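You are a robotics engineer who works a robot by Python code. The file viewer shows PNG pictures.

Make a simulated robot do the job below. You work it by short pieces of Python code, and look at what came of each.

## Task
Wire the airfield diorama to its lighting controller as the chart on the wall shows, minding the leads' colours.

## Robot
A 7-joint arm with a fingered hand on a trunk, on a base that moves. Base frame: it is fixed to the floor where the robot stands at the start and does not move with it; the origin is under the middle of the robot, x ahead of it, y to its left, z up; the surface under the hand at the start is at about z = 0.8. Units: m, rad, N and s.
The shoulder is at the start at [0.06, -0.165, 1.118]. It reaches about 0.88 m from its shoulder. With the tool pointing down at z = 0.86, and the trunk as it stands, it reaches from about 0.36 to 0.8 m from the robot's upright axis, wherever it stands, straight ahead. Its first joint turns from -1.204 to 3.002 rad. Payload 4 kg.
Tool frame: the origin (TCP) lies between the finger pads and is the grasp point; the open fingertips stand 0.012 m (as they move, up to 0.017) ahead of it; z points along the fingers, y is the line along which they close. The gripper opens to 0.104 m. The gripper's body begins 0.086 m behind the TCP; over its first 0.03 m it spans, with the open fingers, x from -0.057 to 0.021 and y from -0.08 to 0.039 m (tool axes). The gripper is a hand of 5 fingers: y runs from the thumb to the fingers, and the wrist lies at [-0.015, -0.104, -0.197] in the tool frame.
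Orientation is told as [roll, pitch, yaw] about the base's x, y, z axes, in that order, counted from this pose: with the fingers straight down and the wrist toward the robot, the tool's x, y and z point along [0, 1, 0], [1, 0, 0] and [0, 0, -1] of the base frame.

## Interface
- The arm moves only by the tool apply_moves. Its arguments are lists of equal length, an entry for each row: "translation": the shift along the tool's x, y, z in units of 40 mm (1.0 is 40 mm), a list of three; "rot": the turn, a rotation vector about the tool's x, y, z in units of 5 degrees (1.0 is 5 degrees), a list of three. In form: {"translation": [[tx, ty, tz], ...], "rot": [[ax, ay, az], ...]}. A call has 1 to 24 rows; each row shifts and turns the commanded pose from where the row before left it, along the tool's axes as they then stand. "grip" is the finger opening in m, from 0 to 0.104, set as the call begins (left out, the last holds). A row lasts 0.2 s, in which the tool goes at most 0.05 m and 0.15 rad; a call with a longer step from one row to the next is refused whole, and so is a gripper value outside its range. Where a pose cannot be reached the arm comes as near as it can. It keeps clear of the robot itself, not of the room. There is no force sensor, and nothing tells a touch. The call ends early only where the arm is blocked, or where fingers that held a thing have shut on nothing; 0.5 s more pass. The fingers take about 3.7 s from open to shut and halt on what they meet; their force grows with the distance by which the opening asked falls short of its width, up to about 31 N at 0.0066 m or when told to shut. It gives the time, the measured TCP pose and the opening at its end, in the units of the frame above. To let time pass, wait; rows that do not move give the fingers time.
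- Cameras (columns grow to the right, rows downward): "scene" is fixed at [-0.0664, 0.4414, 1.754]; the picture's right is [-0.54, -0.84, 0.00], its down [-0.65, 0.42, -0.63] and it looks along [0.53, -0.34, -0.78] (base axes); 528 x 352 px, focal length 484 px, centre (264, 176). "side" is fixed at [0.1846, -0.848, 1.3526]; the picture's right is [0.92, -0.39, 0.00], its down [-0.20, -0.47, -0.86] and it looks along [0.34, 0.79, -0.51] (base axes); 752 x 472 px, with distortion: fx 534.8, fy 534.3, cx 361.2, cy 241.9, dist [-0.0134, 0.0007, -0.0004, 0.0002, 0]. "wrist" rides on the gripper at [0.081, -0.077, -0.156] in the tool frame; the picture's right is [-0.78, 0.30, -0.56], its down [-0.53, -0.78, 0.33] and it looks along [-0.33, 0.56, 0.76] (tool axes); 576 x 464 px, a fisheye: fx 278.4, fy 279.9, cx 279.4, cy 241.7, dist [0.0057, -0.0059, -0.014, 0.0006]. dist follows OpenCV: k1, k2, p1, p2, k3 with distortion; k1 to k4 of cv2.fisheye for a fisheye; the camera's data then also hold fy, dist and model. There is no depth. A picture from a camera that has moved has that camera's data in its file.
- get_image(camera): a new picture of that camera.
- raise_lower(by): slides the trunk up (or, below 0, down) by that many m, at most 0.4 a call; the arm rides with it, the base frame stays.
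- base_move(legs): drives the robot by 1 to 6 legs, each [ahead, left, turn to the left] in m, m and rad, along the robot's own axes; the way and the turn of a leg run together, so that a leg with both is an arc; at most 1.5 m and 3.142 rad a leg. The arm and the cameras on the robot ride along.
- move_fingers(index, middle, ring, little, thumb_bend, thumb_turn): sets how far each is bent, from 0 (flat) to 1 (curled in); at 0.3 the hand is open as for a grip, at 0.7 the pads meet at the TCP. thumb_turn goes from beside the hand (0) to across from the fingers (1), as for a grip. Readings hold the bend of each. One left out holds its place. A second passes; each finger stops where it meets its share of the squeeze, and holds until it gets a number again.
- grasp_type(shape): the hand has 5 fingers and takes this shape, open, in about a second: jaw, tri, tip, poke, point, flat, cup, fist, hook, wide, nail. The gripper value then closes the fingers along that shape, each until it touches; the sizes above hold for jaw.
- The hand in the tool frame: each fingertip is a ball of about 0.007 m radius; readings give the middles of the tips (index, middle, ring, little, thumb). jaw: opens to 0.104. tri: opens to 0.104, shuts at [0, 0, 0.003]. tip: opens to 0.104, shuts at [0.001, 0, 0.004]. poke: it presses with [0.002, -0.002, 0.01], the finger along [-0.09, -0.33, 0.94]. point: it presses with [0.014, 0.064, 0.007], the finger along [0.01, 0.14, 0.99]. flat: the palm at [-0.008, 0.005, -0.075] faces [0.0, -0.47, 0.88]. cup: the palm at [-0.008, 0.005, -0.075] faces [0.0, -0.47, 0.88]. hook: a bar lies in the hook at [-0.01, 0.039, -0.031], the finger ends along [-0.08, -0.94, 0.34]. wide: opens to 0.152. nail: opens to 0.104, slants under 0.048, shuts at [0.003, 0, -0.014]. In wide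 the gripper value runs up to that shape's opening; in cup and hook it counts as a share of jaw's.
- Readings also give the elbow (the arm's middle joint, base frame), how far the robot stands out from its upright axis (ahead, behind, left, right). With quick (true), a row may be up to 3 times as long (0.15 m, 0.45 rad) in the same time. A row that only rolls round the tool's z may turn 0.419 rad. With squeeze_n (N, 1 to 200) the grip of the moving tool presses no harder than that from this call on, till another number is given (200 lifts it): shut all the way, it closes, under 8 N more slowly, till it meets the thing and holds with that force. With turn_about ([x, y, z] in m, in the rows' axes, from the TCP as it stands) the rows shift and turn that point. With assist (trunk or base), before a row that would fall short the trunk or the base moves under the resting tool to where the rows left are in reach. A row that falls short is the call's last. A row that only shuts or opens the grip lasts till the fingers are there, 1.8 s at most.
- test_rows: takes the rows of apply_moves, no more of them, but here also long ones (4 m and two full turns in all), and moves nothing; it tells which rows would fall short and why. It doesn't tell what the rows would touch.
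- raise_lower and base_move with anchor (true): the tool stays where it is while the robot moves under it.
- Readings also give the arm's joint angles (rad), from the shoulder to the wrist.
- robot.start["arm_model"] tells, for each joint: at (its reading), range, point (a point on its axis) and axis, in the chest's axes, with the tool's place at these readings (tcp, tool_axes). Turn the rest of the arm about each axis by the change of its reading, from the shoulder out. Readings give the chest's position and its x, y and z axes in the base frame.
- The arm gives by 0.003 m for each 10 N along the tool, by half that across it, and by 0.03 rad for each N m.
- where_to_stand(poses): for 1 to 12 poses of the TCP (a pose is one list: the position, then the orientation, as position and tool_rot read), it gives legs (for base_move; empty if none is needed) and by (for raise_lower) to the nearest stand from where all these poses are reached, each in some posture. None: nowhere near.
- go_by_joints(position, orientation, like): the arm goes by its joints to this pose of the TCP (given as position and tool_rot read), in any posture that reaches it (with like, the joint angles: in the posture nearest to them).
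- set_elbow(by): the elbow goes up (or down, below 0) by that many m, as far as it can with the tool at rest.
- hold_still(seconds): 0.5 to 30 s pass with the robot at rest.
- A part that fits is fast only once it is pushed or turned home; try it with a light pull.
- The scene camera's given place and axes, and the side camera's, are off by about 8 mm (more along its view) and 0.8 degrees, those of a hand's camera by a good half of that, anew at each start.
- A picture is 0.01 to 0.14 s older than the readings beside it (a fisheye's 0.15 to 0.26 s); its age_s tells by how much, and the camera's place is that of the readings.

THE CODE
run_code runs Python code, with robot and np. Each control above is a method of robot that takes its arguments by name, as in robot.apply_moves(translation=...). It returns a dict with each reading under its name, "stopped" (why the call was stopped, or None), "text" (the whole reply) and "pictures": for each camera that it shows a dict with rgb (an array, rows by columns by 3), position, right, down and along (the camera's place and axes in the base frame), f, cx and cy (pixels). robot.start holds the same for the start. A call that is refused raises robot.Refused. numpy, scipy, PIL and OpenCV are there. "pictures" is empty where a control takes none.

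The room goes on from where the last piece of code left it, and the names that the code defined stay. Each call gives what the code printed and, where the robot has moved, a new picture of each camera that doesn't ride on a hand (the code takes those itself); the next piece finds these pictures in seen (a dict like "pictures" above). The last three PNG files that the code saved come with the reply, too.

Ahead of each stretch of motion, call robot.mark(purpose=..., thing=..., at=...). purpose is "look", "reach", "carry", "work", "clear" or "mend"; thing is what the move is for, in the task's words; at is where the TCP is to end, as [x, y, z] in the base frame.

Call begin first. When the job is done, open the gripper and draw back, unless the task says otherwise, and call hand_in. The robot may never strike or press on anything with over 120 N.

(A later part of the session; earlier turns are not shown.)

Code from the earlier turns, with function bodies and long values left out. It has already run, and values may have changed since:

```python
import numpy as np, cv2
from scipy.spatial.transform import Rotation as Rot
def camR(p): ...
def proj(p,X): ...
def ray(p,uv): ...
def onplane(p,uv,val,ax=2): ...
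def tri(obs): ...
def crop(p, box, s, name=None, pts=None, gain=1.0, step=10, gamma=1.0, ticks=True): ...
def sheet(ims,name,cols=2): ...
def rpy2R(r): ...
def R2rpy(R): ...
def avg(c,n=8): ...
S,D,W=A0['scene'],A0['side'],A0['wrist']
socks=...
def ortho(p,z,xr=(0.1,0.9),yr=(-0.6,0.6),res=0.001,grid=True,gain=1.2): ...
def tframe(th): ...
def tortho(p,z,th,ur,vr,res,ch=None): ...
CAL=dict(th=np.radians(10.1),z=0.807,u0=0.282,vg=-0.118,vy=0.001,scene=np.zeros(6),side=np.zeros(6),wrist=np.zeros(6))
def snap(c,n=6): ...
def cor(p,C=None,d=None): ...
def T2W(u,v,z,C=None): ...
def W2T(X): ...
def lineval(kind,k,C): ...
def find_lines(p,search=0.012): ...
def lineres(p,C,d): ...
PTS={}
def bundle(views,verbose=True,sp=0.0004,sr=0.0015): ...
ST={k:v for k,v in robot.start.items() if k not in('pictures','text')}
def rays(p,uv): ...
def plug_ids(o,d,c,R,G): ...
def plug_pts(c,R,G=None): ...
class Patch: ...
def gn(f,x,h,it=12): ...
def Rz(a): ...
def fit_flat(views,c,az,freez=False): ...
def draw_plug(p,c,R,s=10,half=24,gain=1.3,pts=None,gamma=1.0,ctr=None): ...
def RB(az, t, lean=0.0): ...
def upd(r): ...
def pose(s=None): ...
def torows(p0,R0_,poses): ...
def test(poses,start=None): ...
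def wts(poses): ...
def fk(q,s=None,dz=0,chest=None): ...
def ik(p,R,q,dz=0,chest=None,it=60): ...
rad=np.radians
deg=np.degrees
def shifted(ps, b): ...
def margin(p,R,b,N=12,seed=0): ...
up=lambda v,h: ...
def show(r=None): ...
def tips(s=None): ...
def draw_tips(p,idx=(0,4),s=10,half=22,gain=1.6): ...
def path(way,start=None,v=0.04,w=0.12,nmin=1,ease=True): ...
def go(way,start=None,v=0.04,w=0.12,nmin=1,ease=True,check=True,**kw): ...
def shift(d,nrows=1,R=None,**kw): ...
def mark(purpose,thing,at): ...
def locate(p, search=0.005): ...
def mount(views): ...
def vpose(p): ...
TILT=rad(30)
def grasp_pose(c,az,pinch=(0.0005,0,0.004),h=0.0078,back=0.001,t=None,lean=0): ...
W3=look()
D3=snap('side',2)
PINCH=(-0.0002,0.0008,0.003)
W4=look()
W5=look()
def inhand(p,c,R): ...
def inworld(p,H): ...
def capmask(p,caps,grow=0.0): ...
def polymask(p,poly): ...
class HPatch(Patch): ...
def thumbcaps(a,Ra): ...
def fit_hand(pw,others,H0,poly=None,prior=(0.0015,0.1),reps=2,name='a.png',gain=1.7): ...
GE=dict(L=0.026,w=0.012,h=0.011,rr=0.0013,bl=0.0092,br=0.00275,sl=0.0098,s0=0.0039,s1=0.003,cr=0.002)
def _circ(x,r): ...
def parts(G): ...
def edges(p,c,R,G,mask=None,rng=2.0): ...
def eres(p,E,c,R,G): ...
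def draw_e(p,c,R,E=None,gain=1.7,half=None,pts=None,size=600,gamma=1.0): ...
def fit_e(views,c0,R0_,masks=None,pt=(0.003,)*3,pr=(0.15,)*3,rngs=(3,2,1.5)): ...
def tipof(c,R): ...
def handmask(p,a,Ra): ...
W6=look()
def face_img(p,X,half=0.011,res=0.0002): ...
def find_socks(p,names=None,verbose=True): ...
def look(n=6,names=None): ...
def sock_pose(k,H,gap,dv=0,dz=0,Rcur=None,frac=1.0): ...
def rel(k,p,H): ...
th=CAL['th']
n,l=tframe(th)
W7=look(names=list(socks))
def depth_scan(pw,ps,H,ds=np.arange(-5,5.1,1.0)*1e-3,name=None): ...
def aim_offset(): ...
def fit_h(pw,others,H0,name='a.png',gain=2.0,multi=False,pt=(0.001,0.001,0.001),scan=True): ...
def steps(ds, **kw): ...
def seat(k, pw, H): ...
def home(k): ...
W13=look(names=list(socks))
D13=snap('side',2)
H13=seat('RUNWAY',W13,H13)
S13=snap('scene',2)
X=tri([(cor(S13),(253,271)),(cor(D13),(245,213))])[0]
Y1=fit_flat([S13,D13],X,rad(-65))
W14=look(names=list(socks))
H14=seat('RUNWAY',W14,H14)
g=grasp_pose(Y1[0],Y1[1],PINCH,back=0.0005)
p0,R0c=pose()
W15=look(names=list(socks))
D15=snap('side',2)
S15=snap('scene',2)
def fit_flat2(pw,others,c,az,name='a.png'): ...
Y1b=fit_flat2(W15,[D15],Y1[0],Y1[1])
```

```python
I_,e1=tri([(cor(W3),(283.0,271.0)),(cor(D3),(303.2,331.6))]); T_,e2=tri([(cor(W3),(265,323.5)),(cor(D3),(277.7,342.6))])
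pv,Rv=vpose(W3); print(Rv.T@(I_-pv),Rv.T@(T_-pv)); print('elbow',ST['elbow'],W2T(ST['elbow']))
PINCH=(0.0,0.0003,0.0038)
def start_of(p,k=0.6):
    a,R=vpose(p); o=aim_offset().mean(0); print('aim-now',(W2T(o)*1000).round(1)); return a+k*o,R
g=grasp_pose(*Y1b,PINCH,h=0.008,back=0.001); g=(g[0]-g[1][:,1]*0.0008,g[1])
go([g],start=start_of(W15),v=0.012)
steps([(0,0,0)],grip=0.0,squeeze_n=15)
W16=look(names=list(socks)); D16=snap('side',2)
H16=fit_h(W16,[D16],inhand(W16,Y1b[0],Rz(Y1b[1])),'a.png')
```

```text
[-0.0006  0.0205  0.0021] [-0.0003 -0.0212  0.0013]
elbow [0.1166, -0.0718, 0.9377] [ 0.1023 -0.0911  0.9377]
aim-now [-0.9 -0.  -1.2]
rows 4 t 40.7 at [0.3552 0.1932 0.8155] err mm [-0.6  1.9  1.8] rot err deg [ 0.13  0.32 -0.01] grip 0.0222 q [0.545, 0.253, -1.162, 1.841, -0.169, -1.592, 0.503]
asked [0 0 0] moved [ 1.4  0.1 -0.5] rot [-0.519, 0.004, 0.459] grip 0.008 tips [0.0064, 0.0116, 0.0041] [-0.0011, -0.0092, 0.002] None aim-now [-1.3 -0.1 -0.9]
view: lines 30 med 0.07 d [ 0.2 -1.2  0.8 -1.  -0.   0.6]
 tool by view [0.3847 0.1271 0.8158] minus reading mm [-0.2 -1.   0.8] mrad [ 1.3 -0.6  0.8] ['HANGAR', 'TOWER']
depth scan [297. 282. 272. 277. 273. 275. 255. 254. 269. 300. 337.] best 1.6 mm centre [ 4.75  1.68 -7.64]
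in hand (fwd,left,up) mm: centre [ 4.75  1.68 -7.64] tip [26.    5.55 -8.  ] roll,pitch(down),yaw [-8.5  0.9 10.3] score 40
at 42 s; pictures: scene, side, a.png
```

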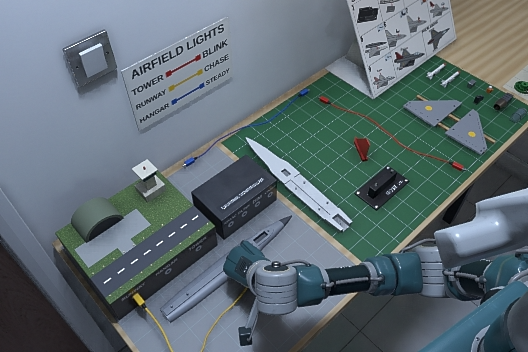

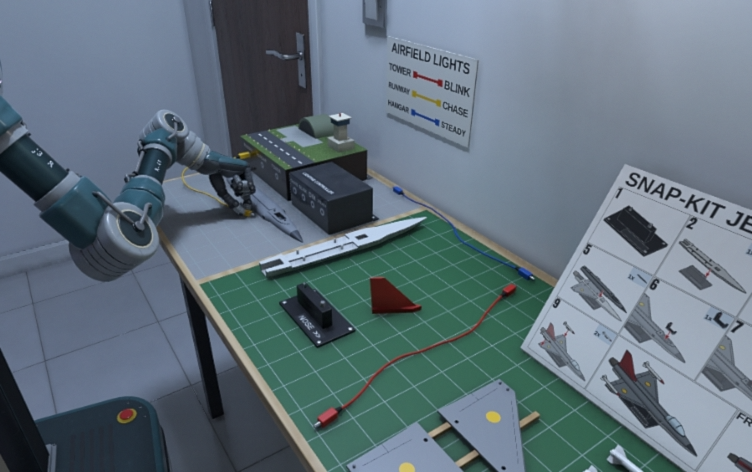

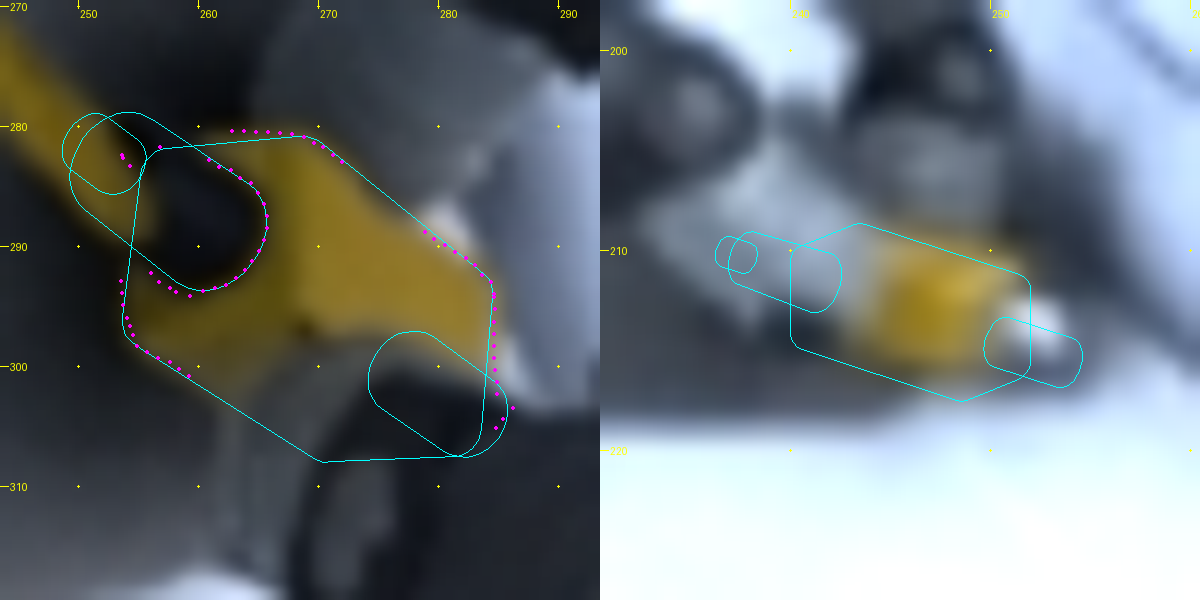

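```python
H16=fit_h(W16,[D16],inhand(W16,Y1b[0],Rz(Y1b[1]+0.2)),'a.png',multi=True); print(inworld(W16,H16)[0],Y1b)
sheet([crop(p,(200,200,340,340),6,gain=2) for p in(W15,W16)],'b.png',2)
S16=snap('scene',2)
sheet([crop(S,(150,200,310,330),5),crop(S16,(150,200,310,330),5),crop(D,(210,165,310,246),8),crop(D16,(210,165,310,246),8)],'c.png',2); show()
```

```text
depth scan [304. 288. 286. 287. 286. 278. 265. 256. 284. 310. 357.] best 1.5 mm centre [ 4.89  1.79 -7.76]
in hand (fwd,left,up) mm: centre [ 4.89  1.79 -7.76] tip [26.13  5.73 -8.08] roll,pitch(down),yaw [-7.4  0.8 10.5] score 40
[0.3603 0.1889 0.808 ] (array([0.3581, 0.1892, 0.8084]), np.float64(-1.1096210637566506))
{'stopped': None, 't': 42.2, 'position': [0.3566, 0.1935, 0.815], 'tool_rot': [-0.519, 0.004, 0.459], 'grip_width': 0.008, 'bend': [0.66, 0.97, 0.99, 1.0, 0.68, 1.0], 'fingertips': [[0.0064, 0.0116, 0.0041], [-0.0093, -0.0039, -0.0541], [-0.0254, -0.0075, -0.0613], [-0.0361, -0.0076, -0.0669], [-0.0011, -0.0092, 0.002]], 'joint angles': [0.545, 0.255, -1.161, 1.843, -0.169, -1.592, 0.503], 'robot x, y, heading': [-0.1252, 0.1611, -0.001]}
at 42 s; pictures: a.png, b.png, c.png
```

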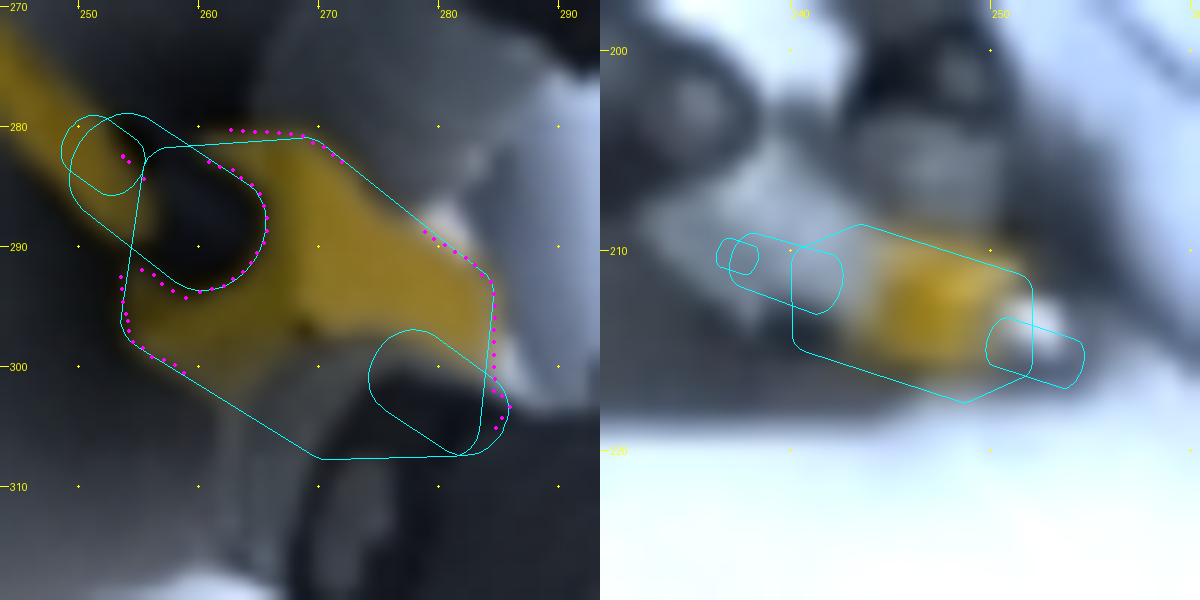

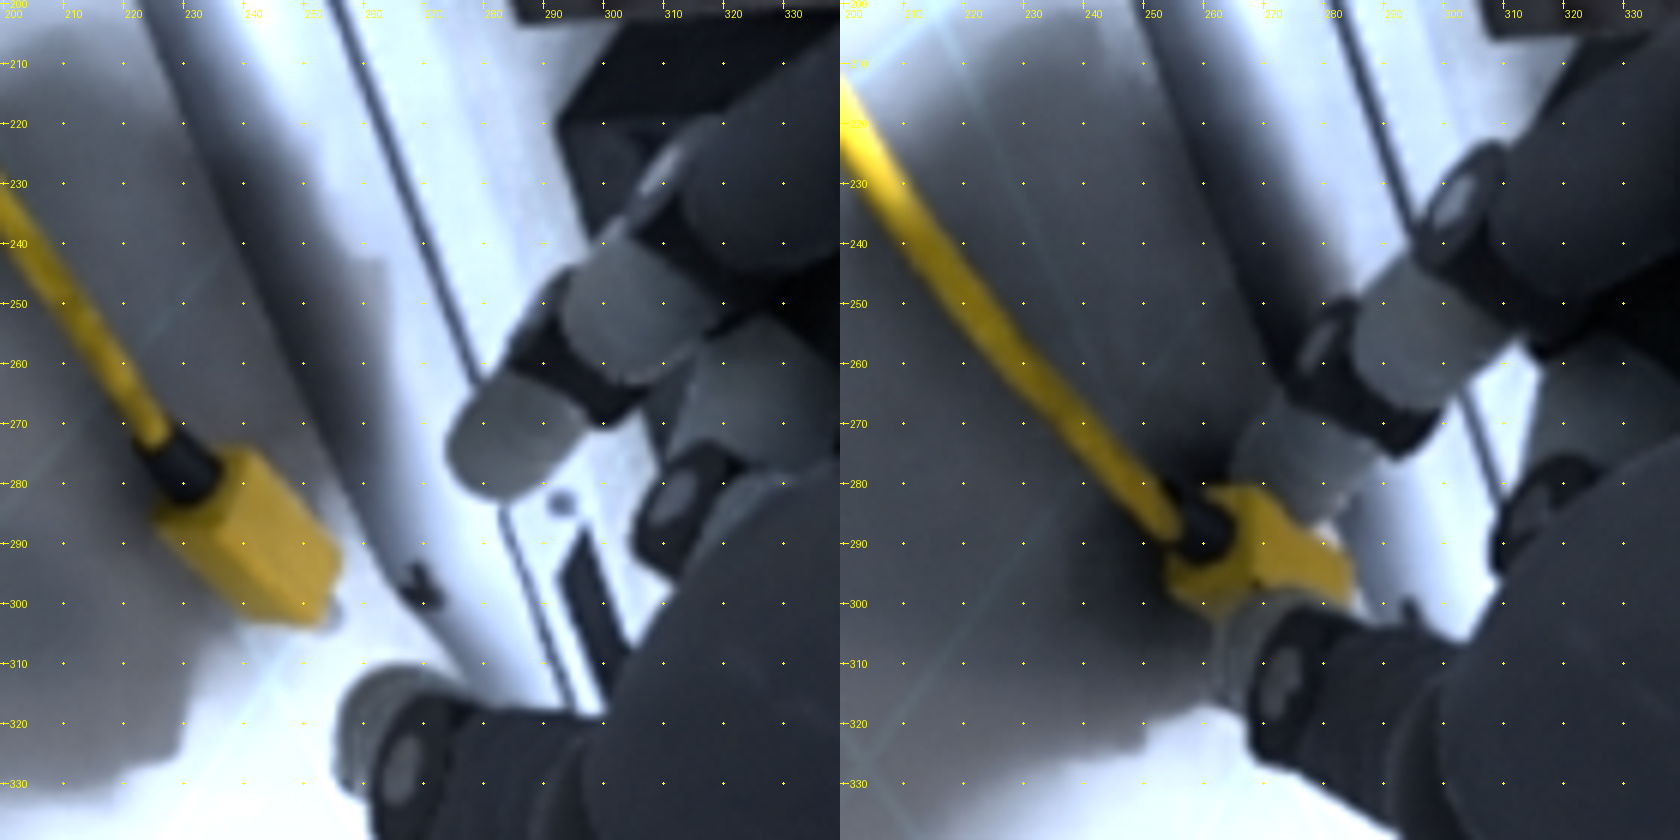

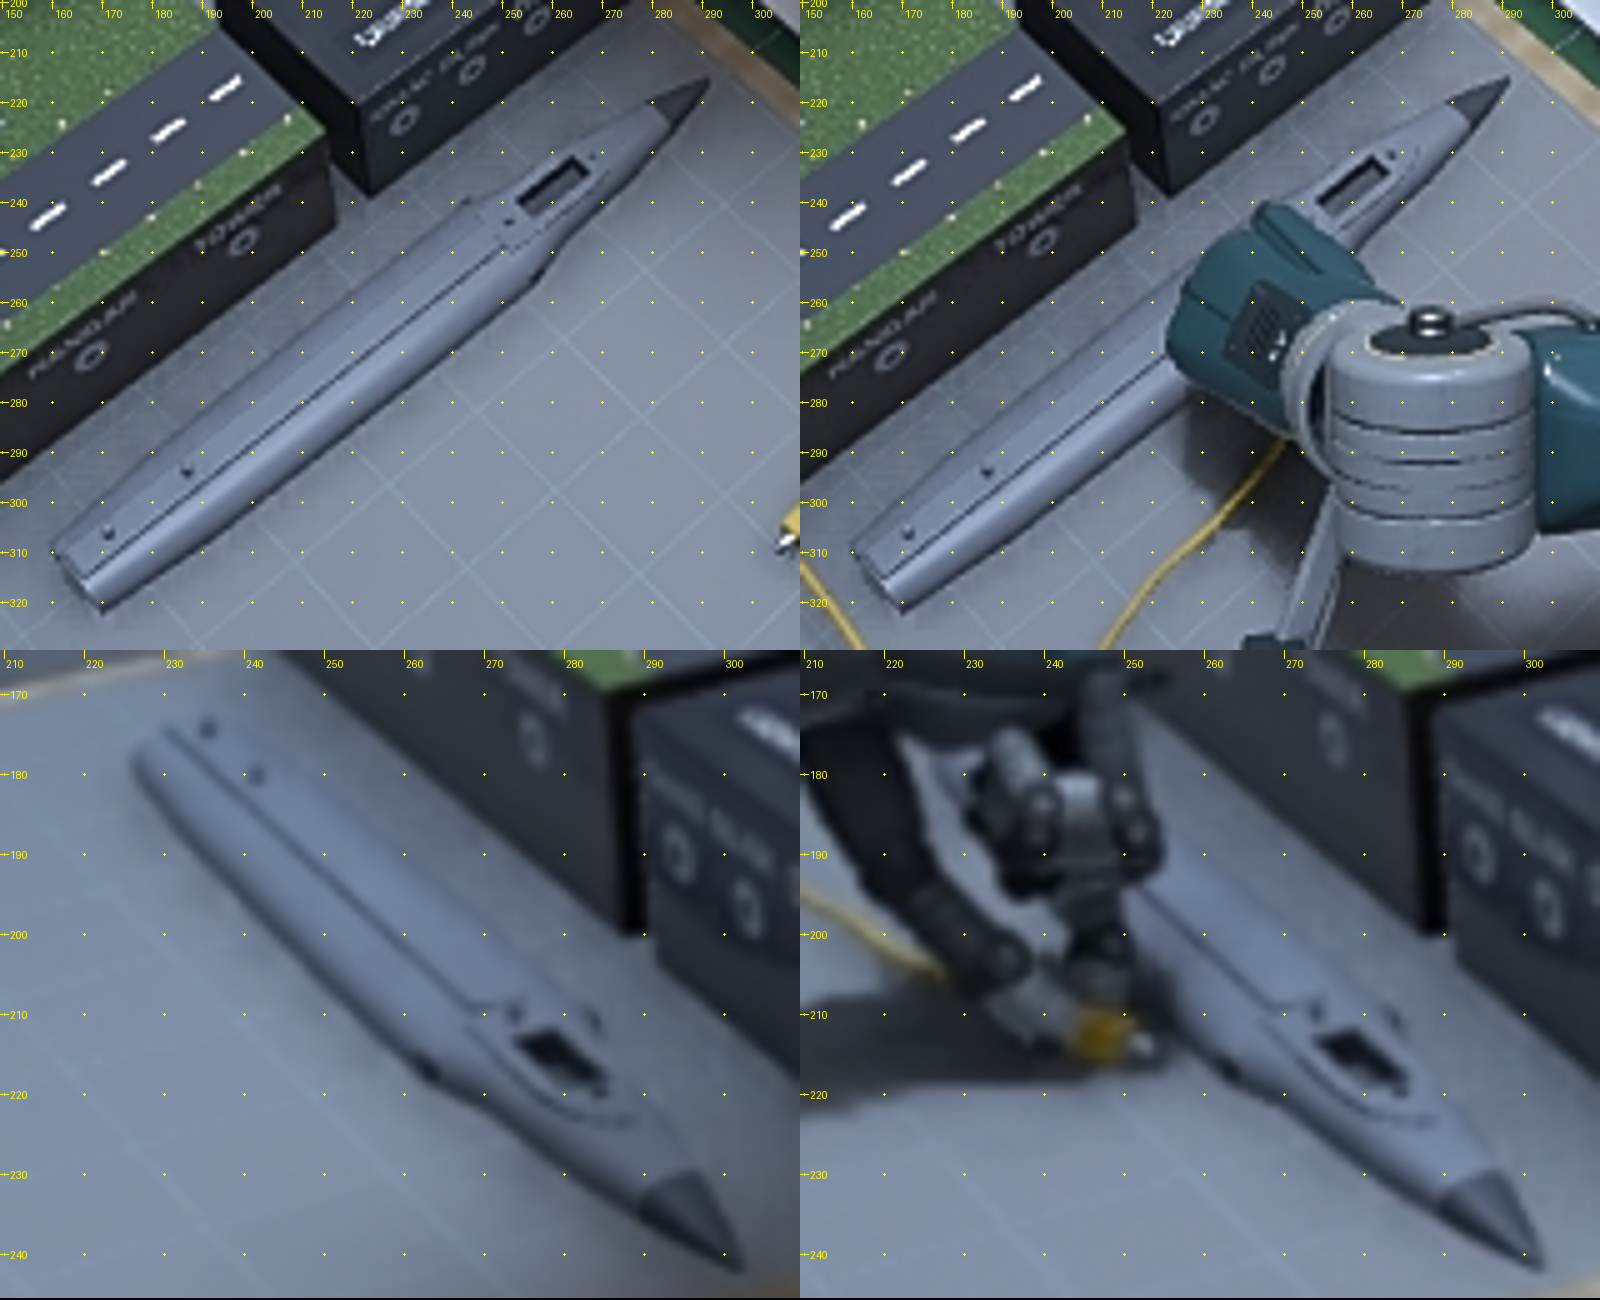

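```python
mark('mend','yellow lead, second plug: grip lower',pose()[0]-[0,0,0.0025])
steps([(0,0,0)],grip=0.019)
W17=look(names=list(socks)); D17=snap('side',2)
def fit_flat2(pw,others,c,az,name='a.png',masked=False):
    res=[]; a,Ra=vpose(pw); mk=[handmask(pw,a-Ra[:,1]*0.006,Ra)] if masked else None
    for da in(0,-8,8,16):
        c_,R,Es,sd=fit_e([pw],np.array([c[0],c[1],CAL['z']+0.006]),Rz(az+rad(da)),mk,pt=(0.003,0.003,0.00005),pr=(0.002,0.002,0.3),rngs=(3.5,3,2.5,2))
        res.append(((Es[0][:,5]*np.exp(-eres(pw,Es[0],c_,R,GE)**2*2)).sum(),c_,R,Es))
    sc,c,R,Es=max(res,key=lambda r:r[0])
    az=np.arctan2(R[1,0],R[0,0]); print('plug',c,deg(az).round(1),'score %.0f'%sc)
    if name: sheet([draw_e(pw,c,R,Es[0],1.6,half=50)]+[draw_e(p,c,R,None,1.6,half=25) for p in others],name,1+len(others))
    return c,az
Y1c=fit_flat2(W17,[D17],Y1b[0],Y1b[1]+0.1,masked=True)
sheet(draw_tips(W17)+draw_tips(D17),'b.png',4)
```

```text
asked [0 0 0] moved [-0.3 -0.  -0.2] rot [-0.519, 0.004, 0.461] grip 0.024 tips [0.0068, 0.0165, 0.0044] [-0.0013, -0.0135, 0.002] None aim-now [-1.   0.1 -1.1]
view: lines 28 med 0.07 d [ 0.2 -1.1  0.9 -1.2 -0.2  0.3]
 tool by view [0.3844 0.1271 0.8157] minus reading mm [-0.2 -1.   0.9] mrad [ 1.2 -0.6 -1.2] ['HANGAR', 'TOWER']
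plug [0.3574 0.1885 0.8084] -56.7 score 54
at 44 s; pictures: scene, side, a.png, b.png
```

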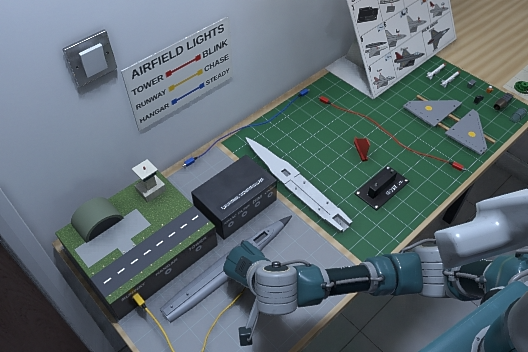

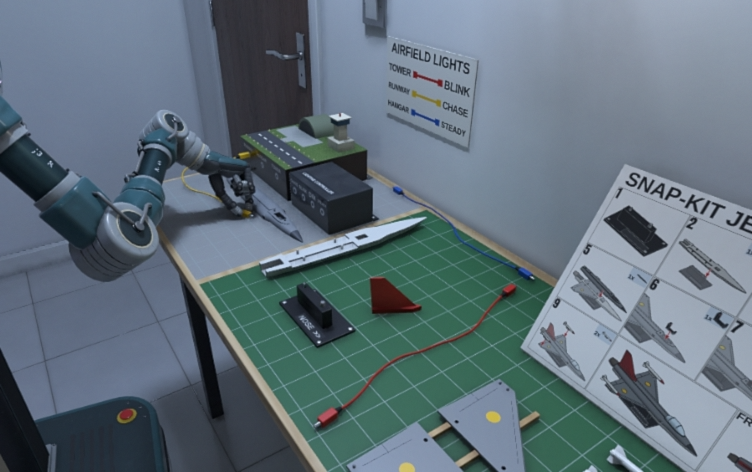

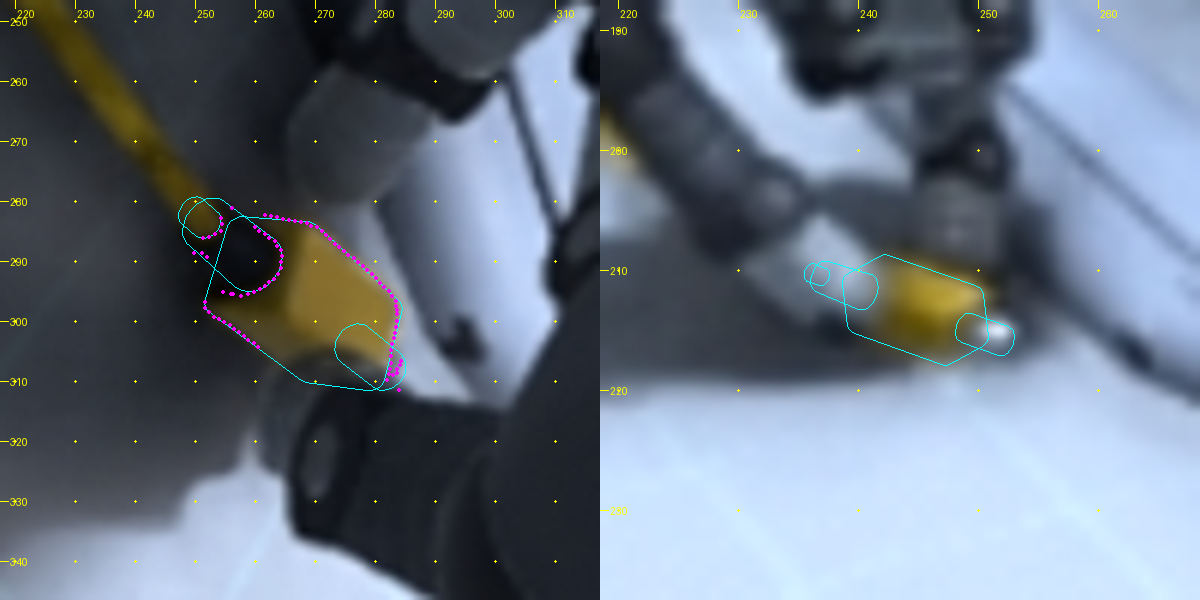

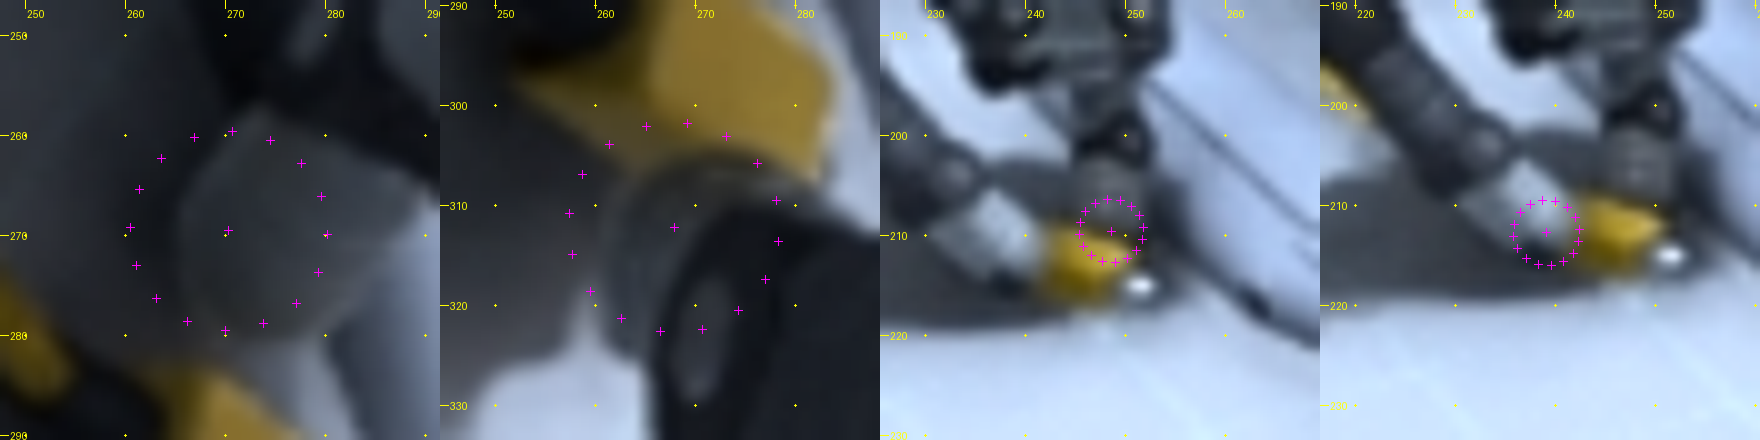

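```python
print({k:v for k,v in ST.items() if k!='arm_model'})
W17b=snap('wrist')
sheet([crop(p,(240,190,400,370),5,gain=2.5,step=20) for p in(W15,W16,W17b,W4)],'a.png',2)
for p in (W3,W4,W5,W6,W7,W14,W15,W16,W17): s=p['state']; print(s['grip_width'],s['bend'],s['fingertips'][0],s['fingertips'][1],s['fingertips'][4])
```

```text
{'stopped': None, 't': 43.7, 'position': [0.3563, 0.1934, 0.8148], 'tool_rot': [-0.519, 0.004, 0.461], 'grip_width': 0.024, 'shape': 'tip', 'bend': [0.63, 0.97, 1.0, 1.0, 0.63, 1.0], 'fingertips': [[0.0068, 0.0165, 0.0044], [-0.0096, -0.0049, -0.0536], [-0.0254, -0.0065, -0.0617], [-0.0377, -0.0083, -0.0686], [-0.0013, -0.0135, 0.002]], 'joint angles': [0.545, 0.255, -1.161, 1.843, -0.169, -1.592, 0.503], 'elbow': [0.1136, -0.0699, 0.9355], 'trunk travel left (down, up)': [-0.713, 0.197], 'robot x, y, heading': [-0.1252, 0.1611, -0.001], 'stands out': [0.518, 0.24, 0.24, 0.3], 'chest position': [-0.1246, 0.1599, 1.2187], 'chest axes': [[1.0, -0.002, -0.0017], [0.002, 1.0, 0.0014], [0.0017, -0.0014, 1.0]], "joints allow a turn about the tool's z of": [1.396, -3.84]}
0.0236 [0.59, 0.93, 0.95, 0.96, 0.6, 1.0] [-0.0006, 0.0201, 0.0031] [-0.0084, -0.003, -0.0471] [0.0002, -0.0215, 0.0034]
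0.0041 [0.66, 0.96, 0.98, 0.99, 0.67, 1.0] [0.0011, 0.0101, 0.0046] [-0.0091, -0.0033, -0.0517] [-0.0001, -0.0097, 0.0018]
0.0049 [0.66, 1.0, 1.0, 1.0, 0.67, 1.0] [0.0011, 0.0101, 0.0046] [-0.0094, -0.0022, -0.0594] [0.0004, -0.0109, 0.003]
0.004 [0.66, 1.0, 1.0, 1.0, 0.67, 0.99] [0.0012, 0.0106, 0.0054] [-0.0094, -0.0022, -0.0594] [0.0046, -0.0107, 0.0028]
0.005 [0.67, 1.0, 1.0, 1.0, 0.68, 1.0] [0.0015, 0.01, 0.0036] [-0.0094, -0.0022, -0.0594] [0.0008, -0.0127, 0.0037]
0.0046 [0.67, 1.0, 1.0, 1.0, 0.67, 1.0] [0.0015, 0.0089, 0.004] [-0.0094, -0.0022, -0.0594] [-0.0004, -0.0127, 0.003]
0.0222 [0.61, 0.93, 0.95, 0.96, 0.62, 1.0] [0.0002, 0.0182, 0.0039] [-0.0092, -0.0035, -0.0473] [0.0008, -0.0191, 0.003]
0.008 [0.66, 0.97, 0.99, 1.0, 0.68, 1.0] [0.0064, 0.0116, 0.0041] [-0.0093, -0.0039, -0.0541] [-0.0011, -0.0092, 0.002]
0.024 [0.63, 0.97, 1.0, 1.0, 0.63, 1.0] [0.0068, 0.0165, 0.0044] [-0.0096, -0.0049, -0.0536] [-0.0013, -0.0135, 0.002]
at 44 s; pictures: a.png
```

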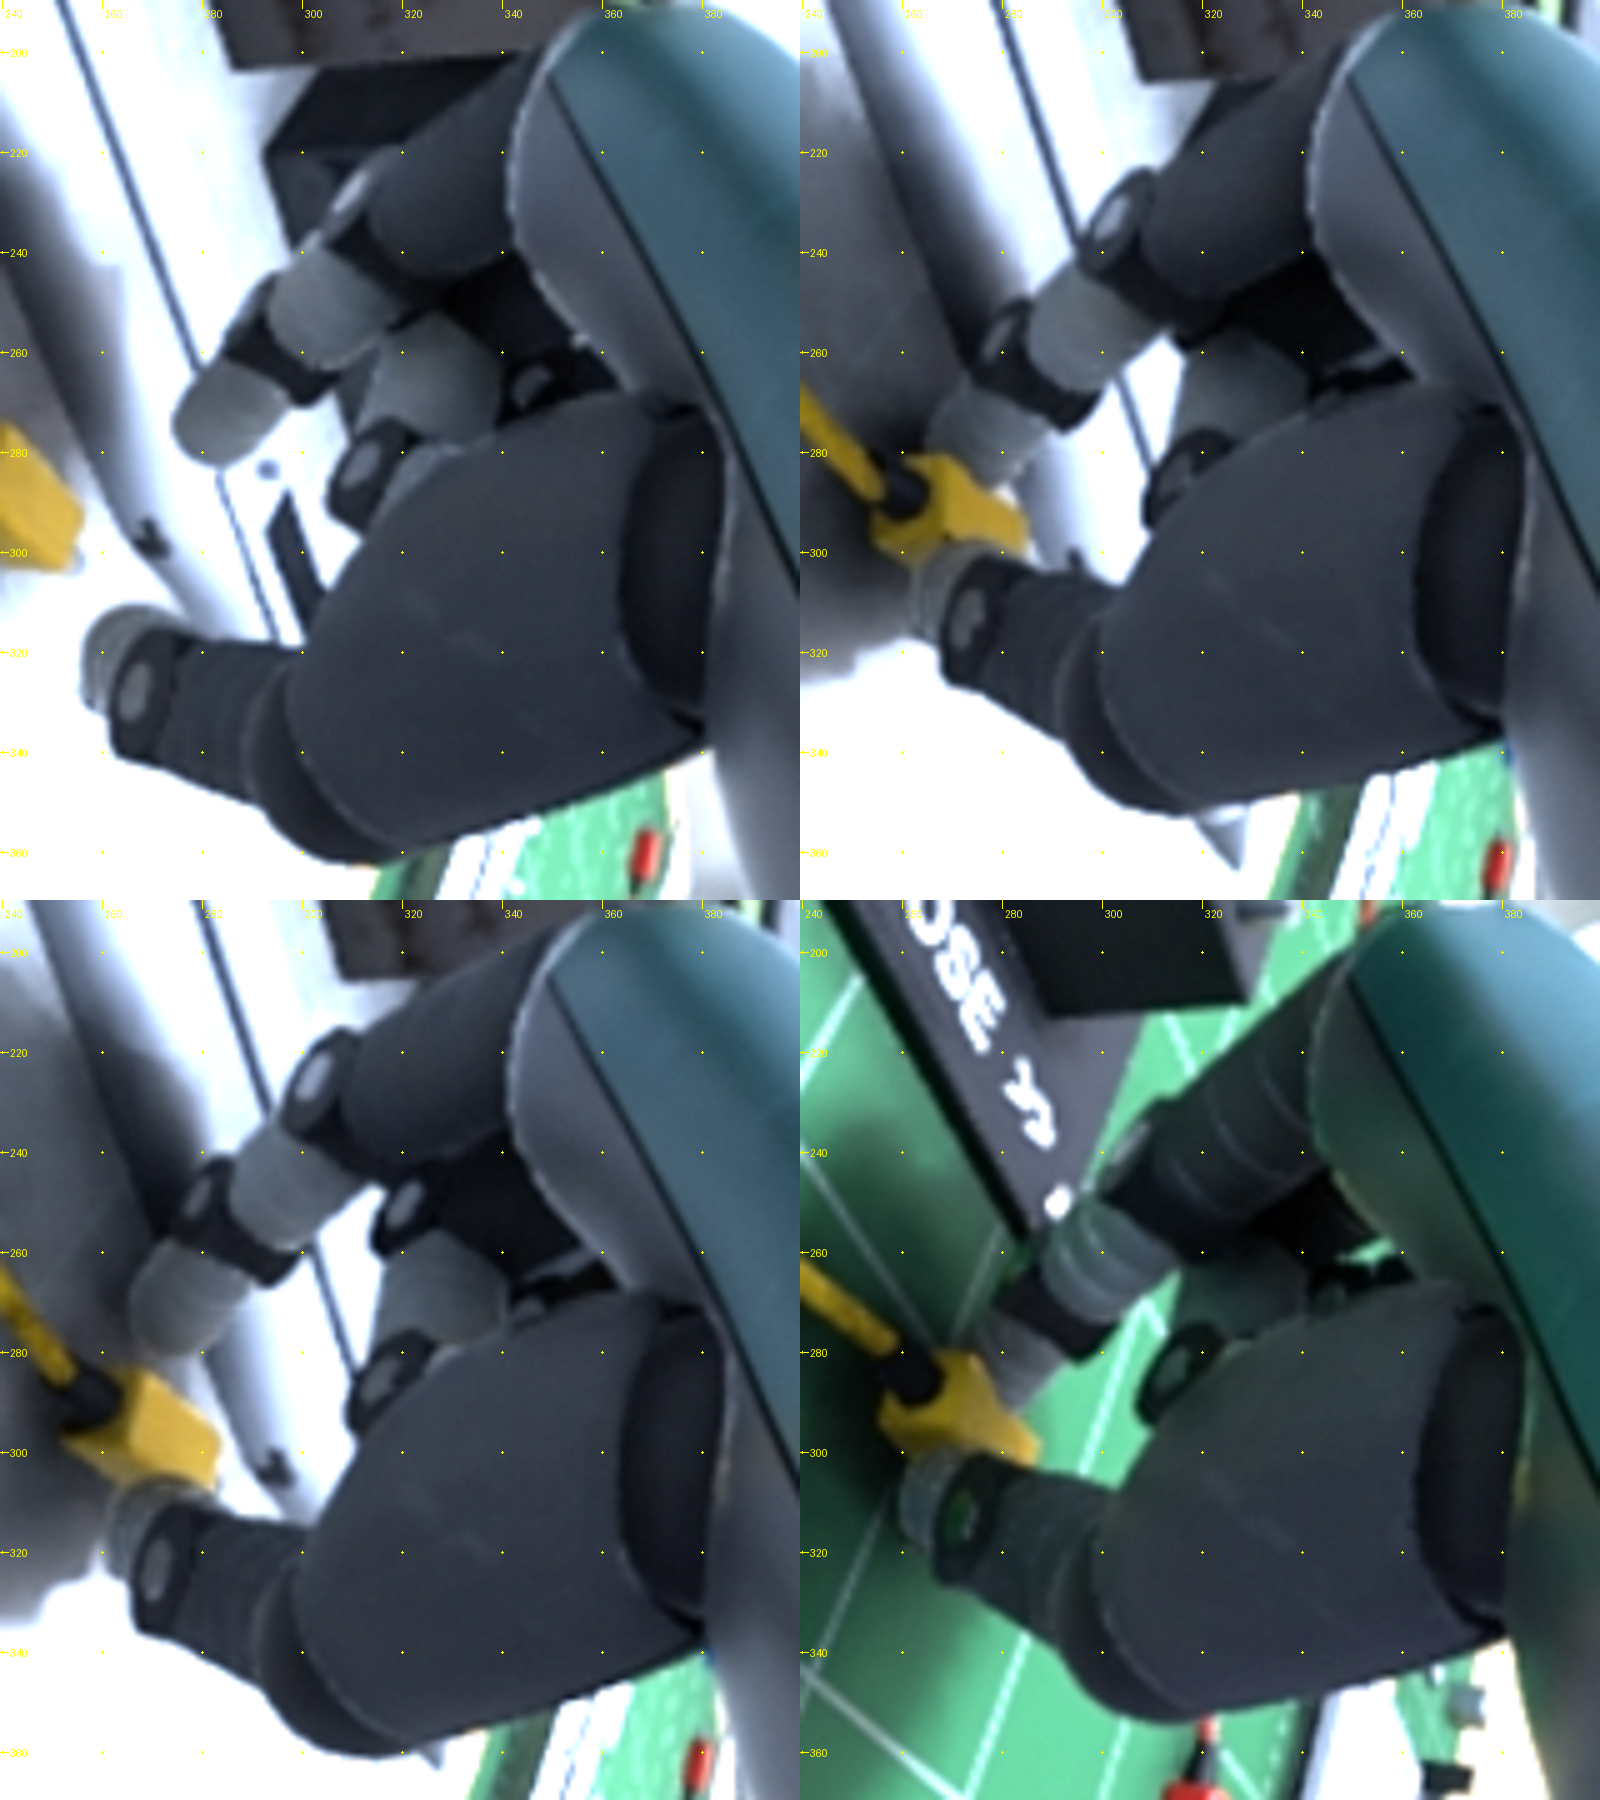

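```python
PINCH=(0.0,0.0,0.0028)
g=grasp_pose(*Y1c,PINCH,h=0.0078,back=0.0005); print(g[0])
mark('mend','yellow lead, second plug: grip lower',g[0])
go([g],start=start_of(W17,0.3),nmin=5,grip=0.023); show()
W18=look(names=list(socks)); D18=snap('side',2)
Y1d=fit_flat2(W18,[D18],*Y1c,masked=True)
def inh(p,c,az): a,Ra=vpose(p); Rn=Ra@RB(0,TILT).T; print('plug in hand (fwd,left,up)',(Rn.T@(c-a)*1000).round(1),'yaw',deg(Rot.from_matrix(Rn.T@Rz(az)).as_euler('xyz')).round(1))
inh(W18,*Y1d)
```

```text
[0.3563 0.1901 0.8127]
aim-now [-1.   0.1 -1.1]
rows 5 t 45.6 at [0.3568 0.1913 0.8126] err mm [ 0.5  1.2 -0.1] rot err deg [-0.02 -0.22  0.25] grip 0.0234 q [0.546, 0.314, -1.178, 1.878, -0.133, -1.491, 0.442]
{'stopped': None, 't': 45.6, 'position': [0.3568, 0.1913, 0.8126], 'tool_rot': [-0.526, -0.003, 0.585], 'grip_width': 0.0234, 'bend': [0.6, 0.93, 0.95, 0.96, 0.61, 1.0], 'fingertips': [[0.0001, 0.0191, 0.0036], [-0.0095, -0.0038, -0.046], [-0.0246, -0.0067, -0.0559], [-0.0367, -0.0079, -0.0627], [-0.0009, -0.0187, 0.003]], 'joint angles': [0.546, 0.314, -1.178, 1.878, -0.133, -1.491, 0.442], 'robot x, y, heading': [-0.1252, 0.1611, -0.001]}
view: lines 20 med 0.09 d [ 1.3  0.1  0.1 -0.5 -1.8  0.1]
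 tool by view [0.3849 0.125  0.8123] minus reading mm [ 0.2 -1.  -0.3] mrad [-0.8 -0.7 -2.4] ['HANGAR', 'TOWER']
plug [0.357  0.1889 0.8084] -56.6 score 56
plug in hand (fwd,left,up) [ 1.1 -1.  -3.9] yaw [-0.2  0.2  0. ]
at 46 s; pictures: scene, side, a.png
```

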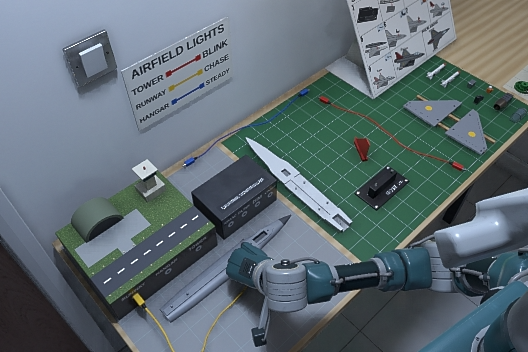

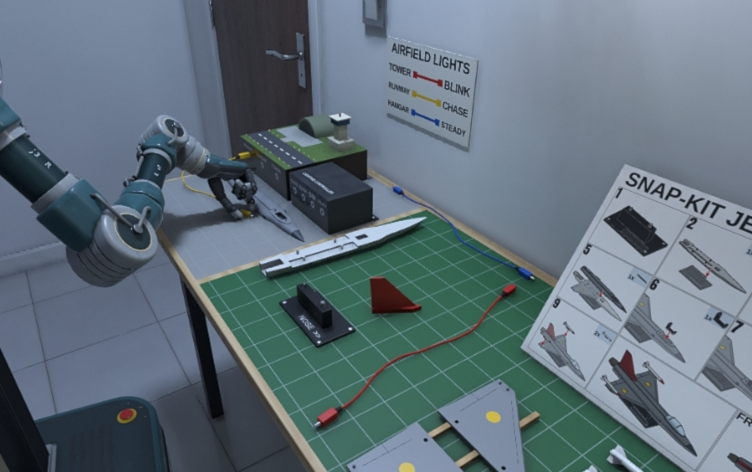

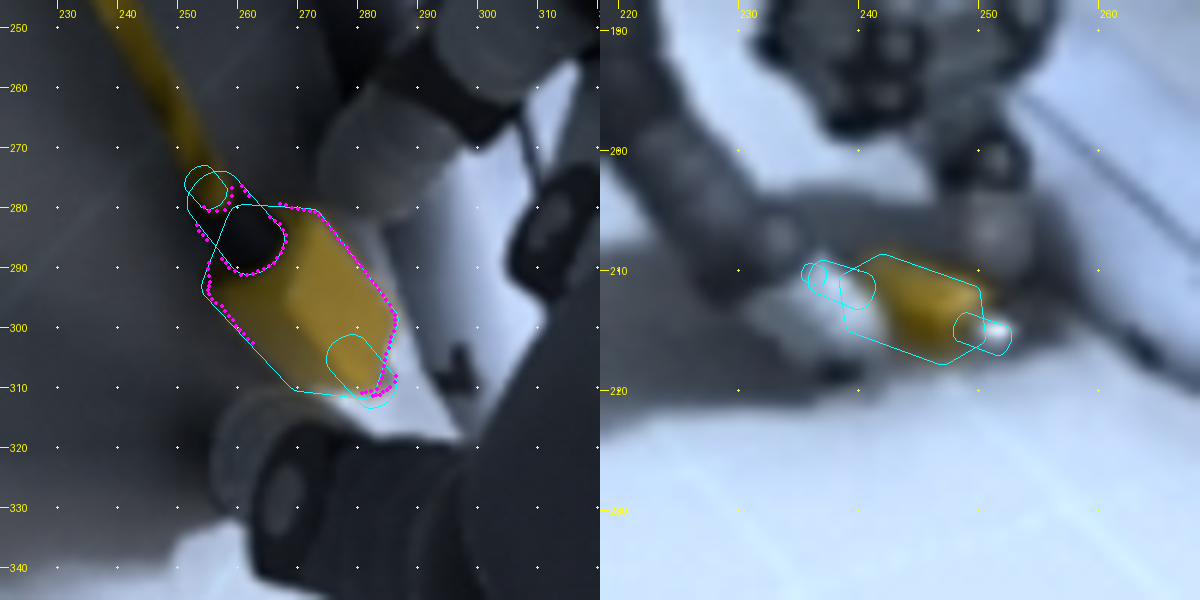

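```python
steps([(0,0,0)],grip=0.0,squeeze_n=7); show()
W19=look(names=list(socks)); D19=snap('side',2)
H19=fit_h(W19,[D19],inhand(W19,Y1d[0],Rz(Y1d[1])),'a.png')
```

```text
asked [0 0 0] moved [ 1.2 -0.2  0.6] rot [-0.527, -0.007, 0.584] grip 0.0076 tips [0.0008, 0.0108, 0.0039] [0.0, -0.0117, 0.0024] None aim-now [-1.9  0.5 -2.3]
{'stopped': None, 't': 47.1, 'position': [0.358, 0.1913, 0.8132], 'tool_rot': [-0.527, -0.007, 0.584], 'grip_width': 0.0076, 'bend': [0.66, 0.96, 0.98, 0.99, 0.66, 1.0], 'fingertips': [[0.0008, 0.0108, 0.0039], [-0.0099, -0.0032, -0.0516], [-0.0261, -0.0064, -0.06], [-0.036, -0.0079, -0.0658], [0.0, -0.0117, 0.0024]], 'joint angles': [0.546, 0.314, -1.178, 1.878, -0.134, -1.491, 0.442], 'robot x, y, heading': [-0.1252, 0.1611, -0.001]}
view: lines 20 med 0.06 d [ 1.4  0.2  1.5  0.9 -2.5  2.2]
 tool by view [0.3858 0.1251 0.8128] minus reading mm [-0.1 -0.7 -0.4] mrad [-0.1 -0.2 -1.4] ['HANGAR', 'TOWER']
depth scan [270. 237. 201. 179. 167. 155. 151. 138. 149. 166. 196.] best 1.8 mm centre [ 2.5  0.  -4.8]
in hand (fwd,left,up) mm: centre [ 2.5  0.  -4.8] tip [24.09 -0.04 -5.47] roll,pitch(down),yaw [-2.6  1.8 -0.1] score 49
at 47 s; pictures: scene, side, a.png
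```

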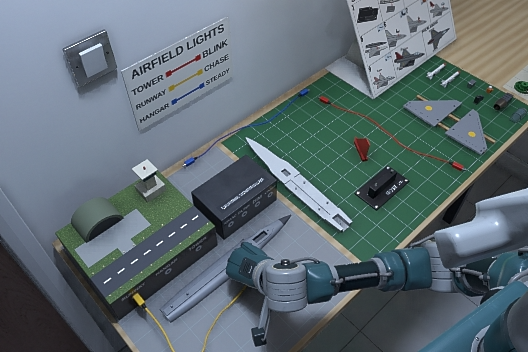

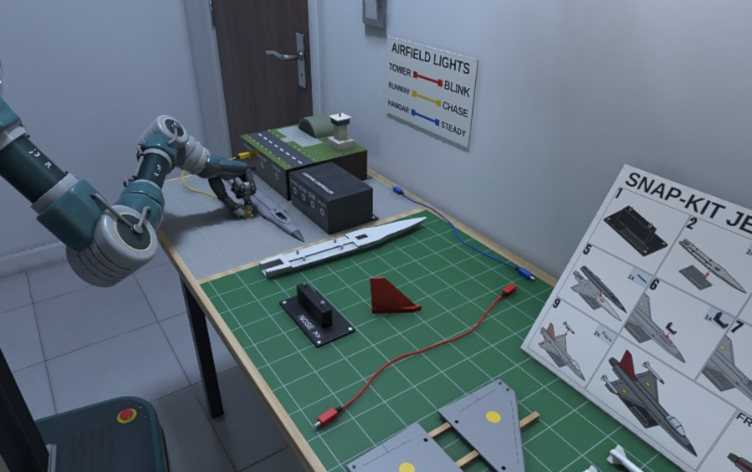

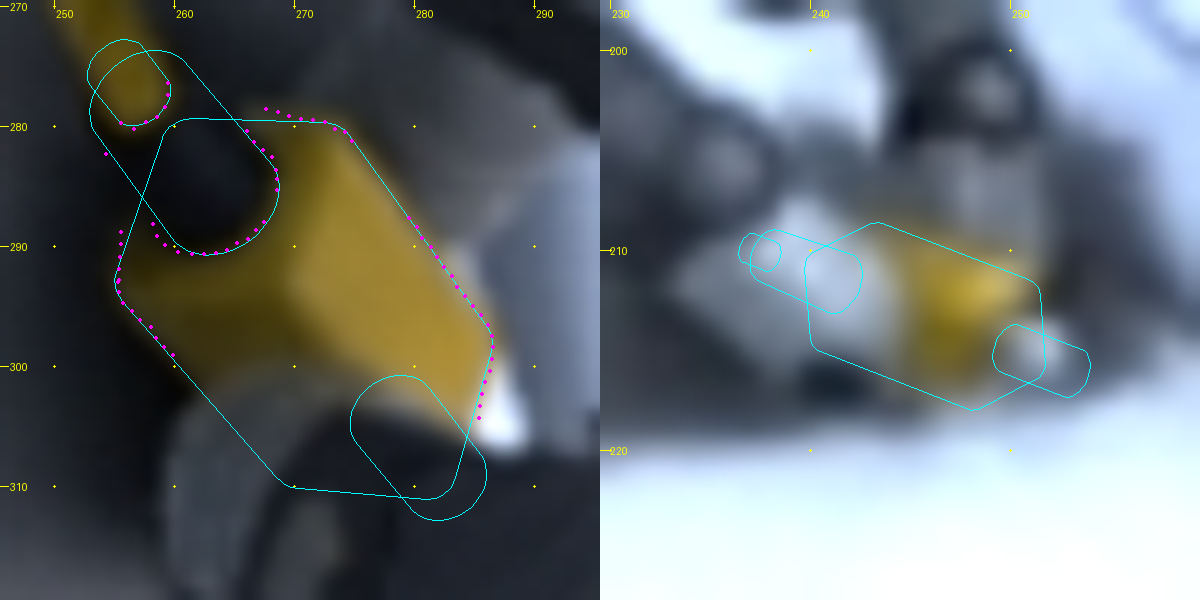

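```python
H19=fit_h(W19,[D19],inhand(W19,Y1d[0]+[0.001,0,0.0003],Rz(Y1d[1])),None,scan=False)
a,Ra=vpose(W19); tg=sock_pose('CHASE',H19,0.012)
mark('carry','yellow lead to CHASE socket',tg[0])
go([(a+[0,0,0.03],Ra),(tg[0]-n*0.025+[0,0,0.003],tg[1]),tg],start=start_of(W19,1.0),v=0.02,grip=0.0,squeeze_n=13); show()
W20=look(names=list(socks)); D20=snap('side',2); S20=snap('scene',2)
H20=fit_h(W20,[D20],H19,'a.png',multi=True); rel('CHASE',W20,H20)
crop(W20,(0,0,576,464),2,'b.png',ticks=False,gain=1.3)
```

```text
in hand (fwd,left,up) mm: centre [ 1.35 -0.5  -4.09] tip [22.93 -0.48 -4.82] roll,pitch(down),yaw [-1.3  1.9  0.1] score 49
aim-now [-1.9  0.5 -2.3]
rows 14 t 50.3 at [0.4354 0.1725 0.8518] err mm [ 1.  -0.9  0.3] rot err deg [-0.14  0.45 -0.08] grip 0.0063 q [1.018, 0.663, -1.379, 1.669, 1.309, -0.651, -1.047]
{'stopped': None, 't': 50.3, 'position': [0.4354, 0.1725, 0.8518], 'tool_rot': [-0.549, 0.001, 1.744], 'grip_width': 0.0063, 'bend': [0.66, 1.0, 1.0, 1.0, 0.67, 1.0], 'fingertips': [[0.0021, 0.0114, 0.0057], [-0.0091, -0.0017, -0.0578], [-0.0251, -0.0035, -0.0665], [-0.0367, -0.0061, -0.0698], [0.0006, -0.0121, 0.0034]], 'joint angles': [1.018, 0.663, -1.379, 1.669, 1.309, -0.651, -1.047], 'robot x, y, heading': [-0.1252, 0.1611, -0.001]}
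view: lines 37 med 0.04 d [-1.   0.5  0.8 -0.2  0.6  1.5]
 tool by view [0.4579 0.0952 0.8516] minus reading mm [-0.9  1.5 -0.2] mrad [1.3 1.7 3.5] ['HANGAR', 'BLINK', 'DIM']
depth scan [278. 263. 245. 227. 207. 189. 178. 181. 198. 237. 281.] best 1.2 mm centre [ 2.41  0.05 -5.42]
in hand (fwd,left,up) mm: centre [ 2.41  0.05 -5.42] tip [24.01 -0.01 -5.64] roll,pitch(down),yaw [-0.2  0.6 -0.1] score 54
tip from socket (in, left, up) mm [-11.04   1.02  -0.92] yaw -0.1 pitch up 0.8
at 50 s; pictures: scene, side, a.png, b.png
```

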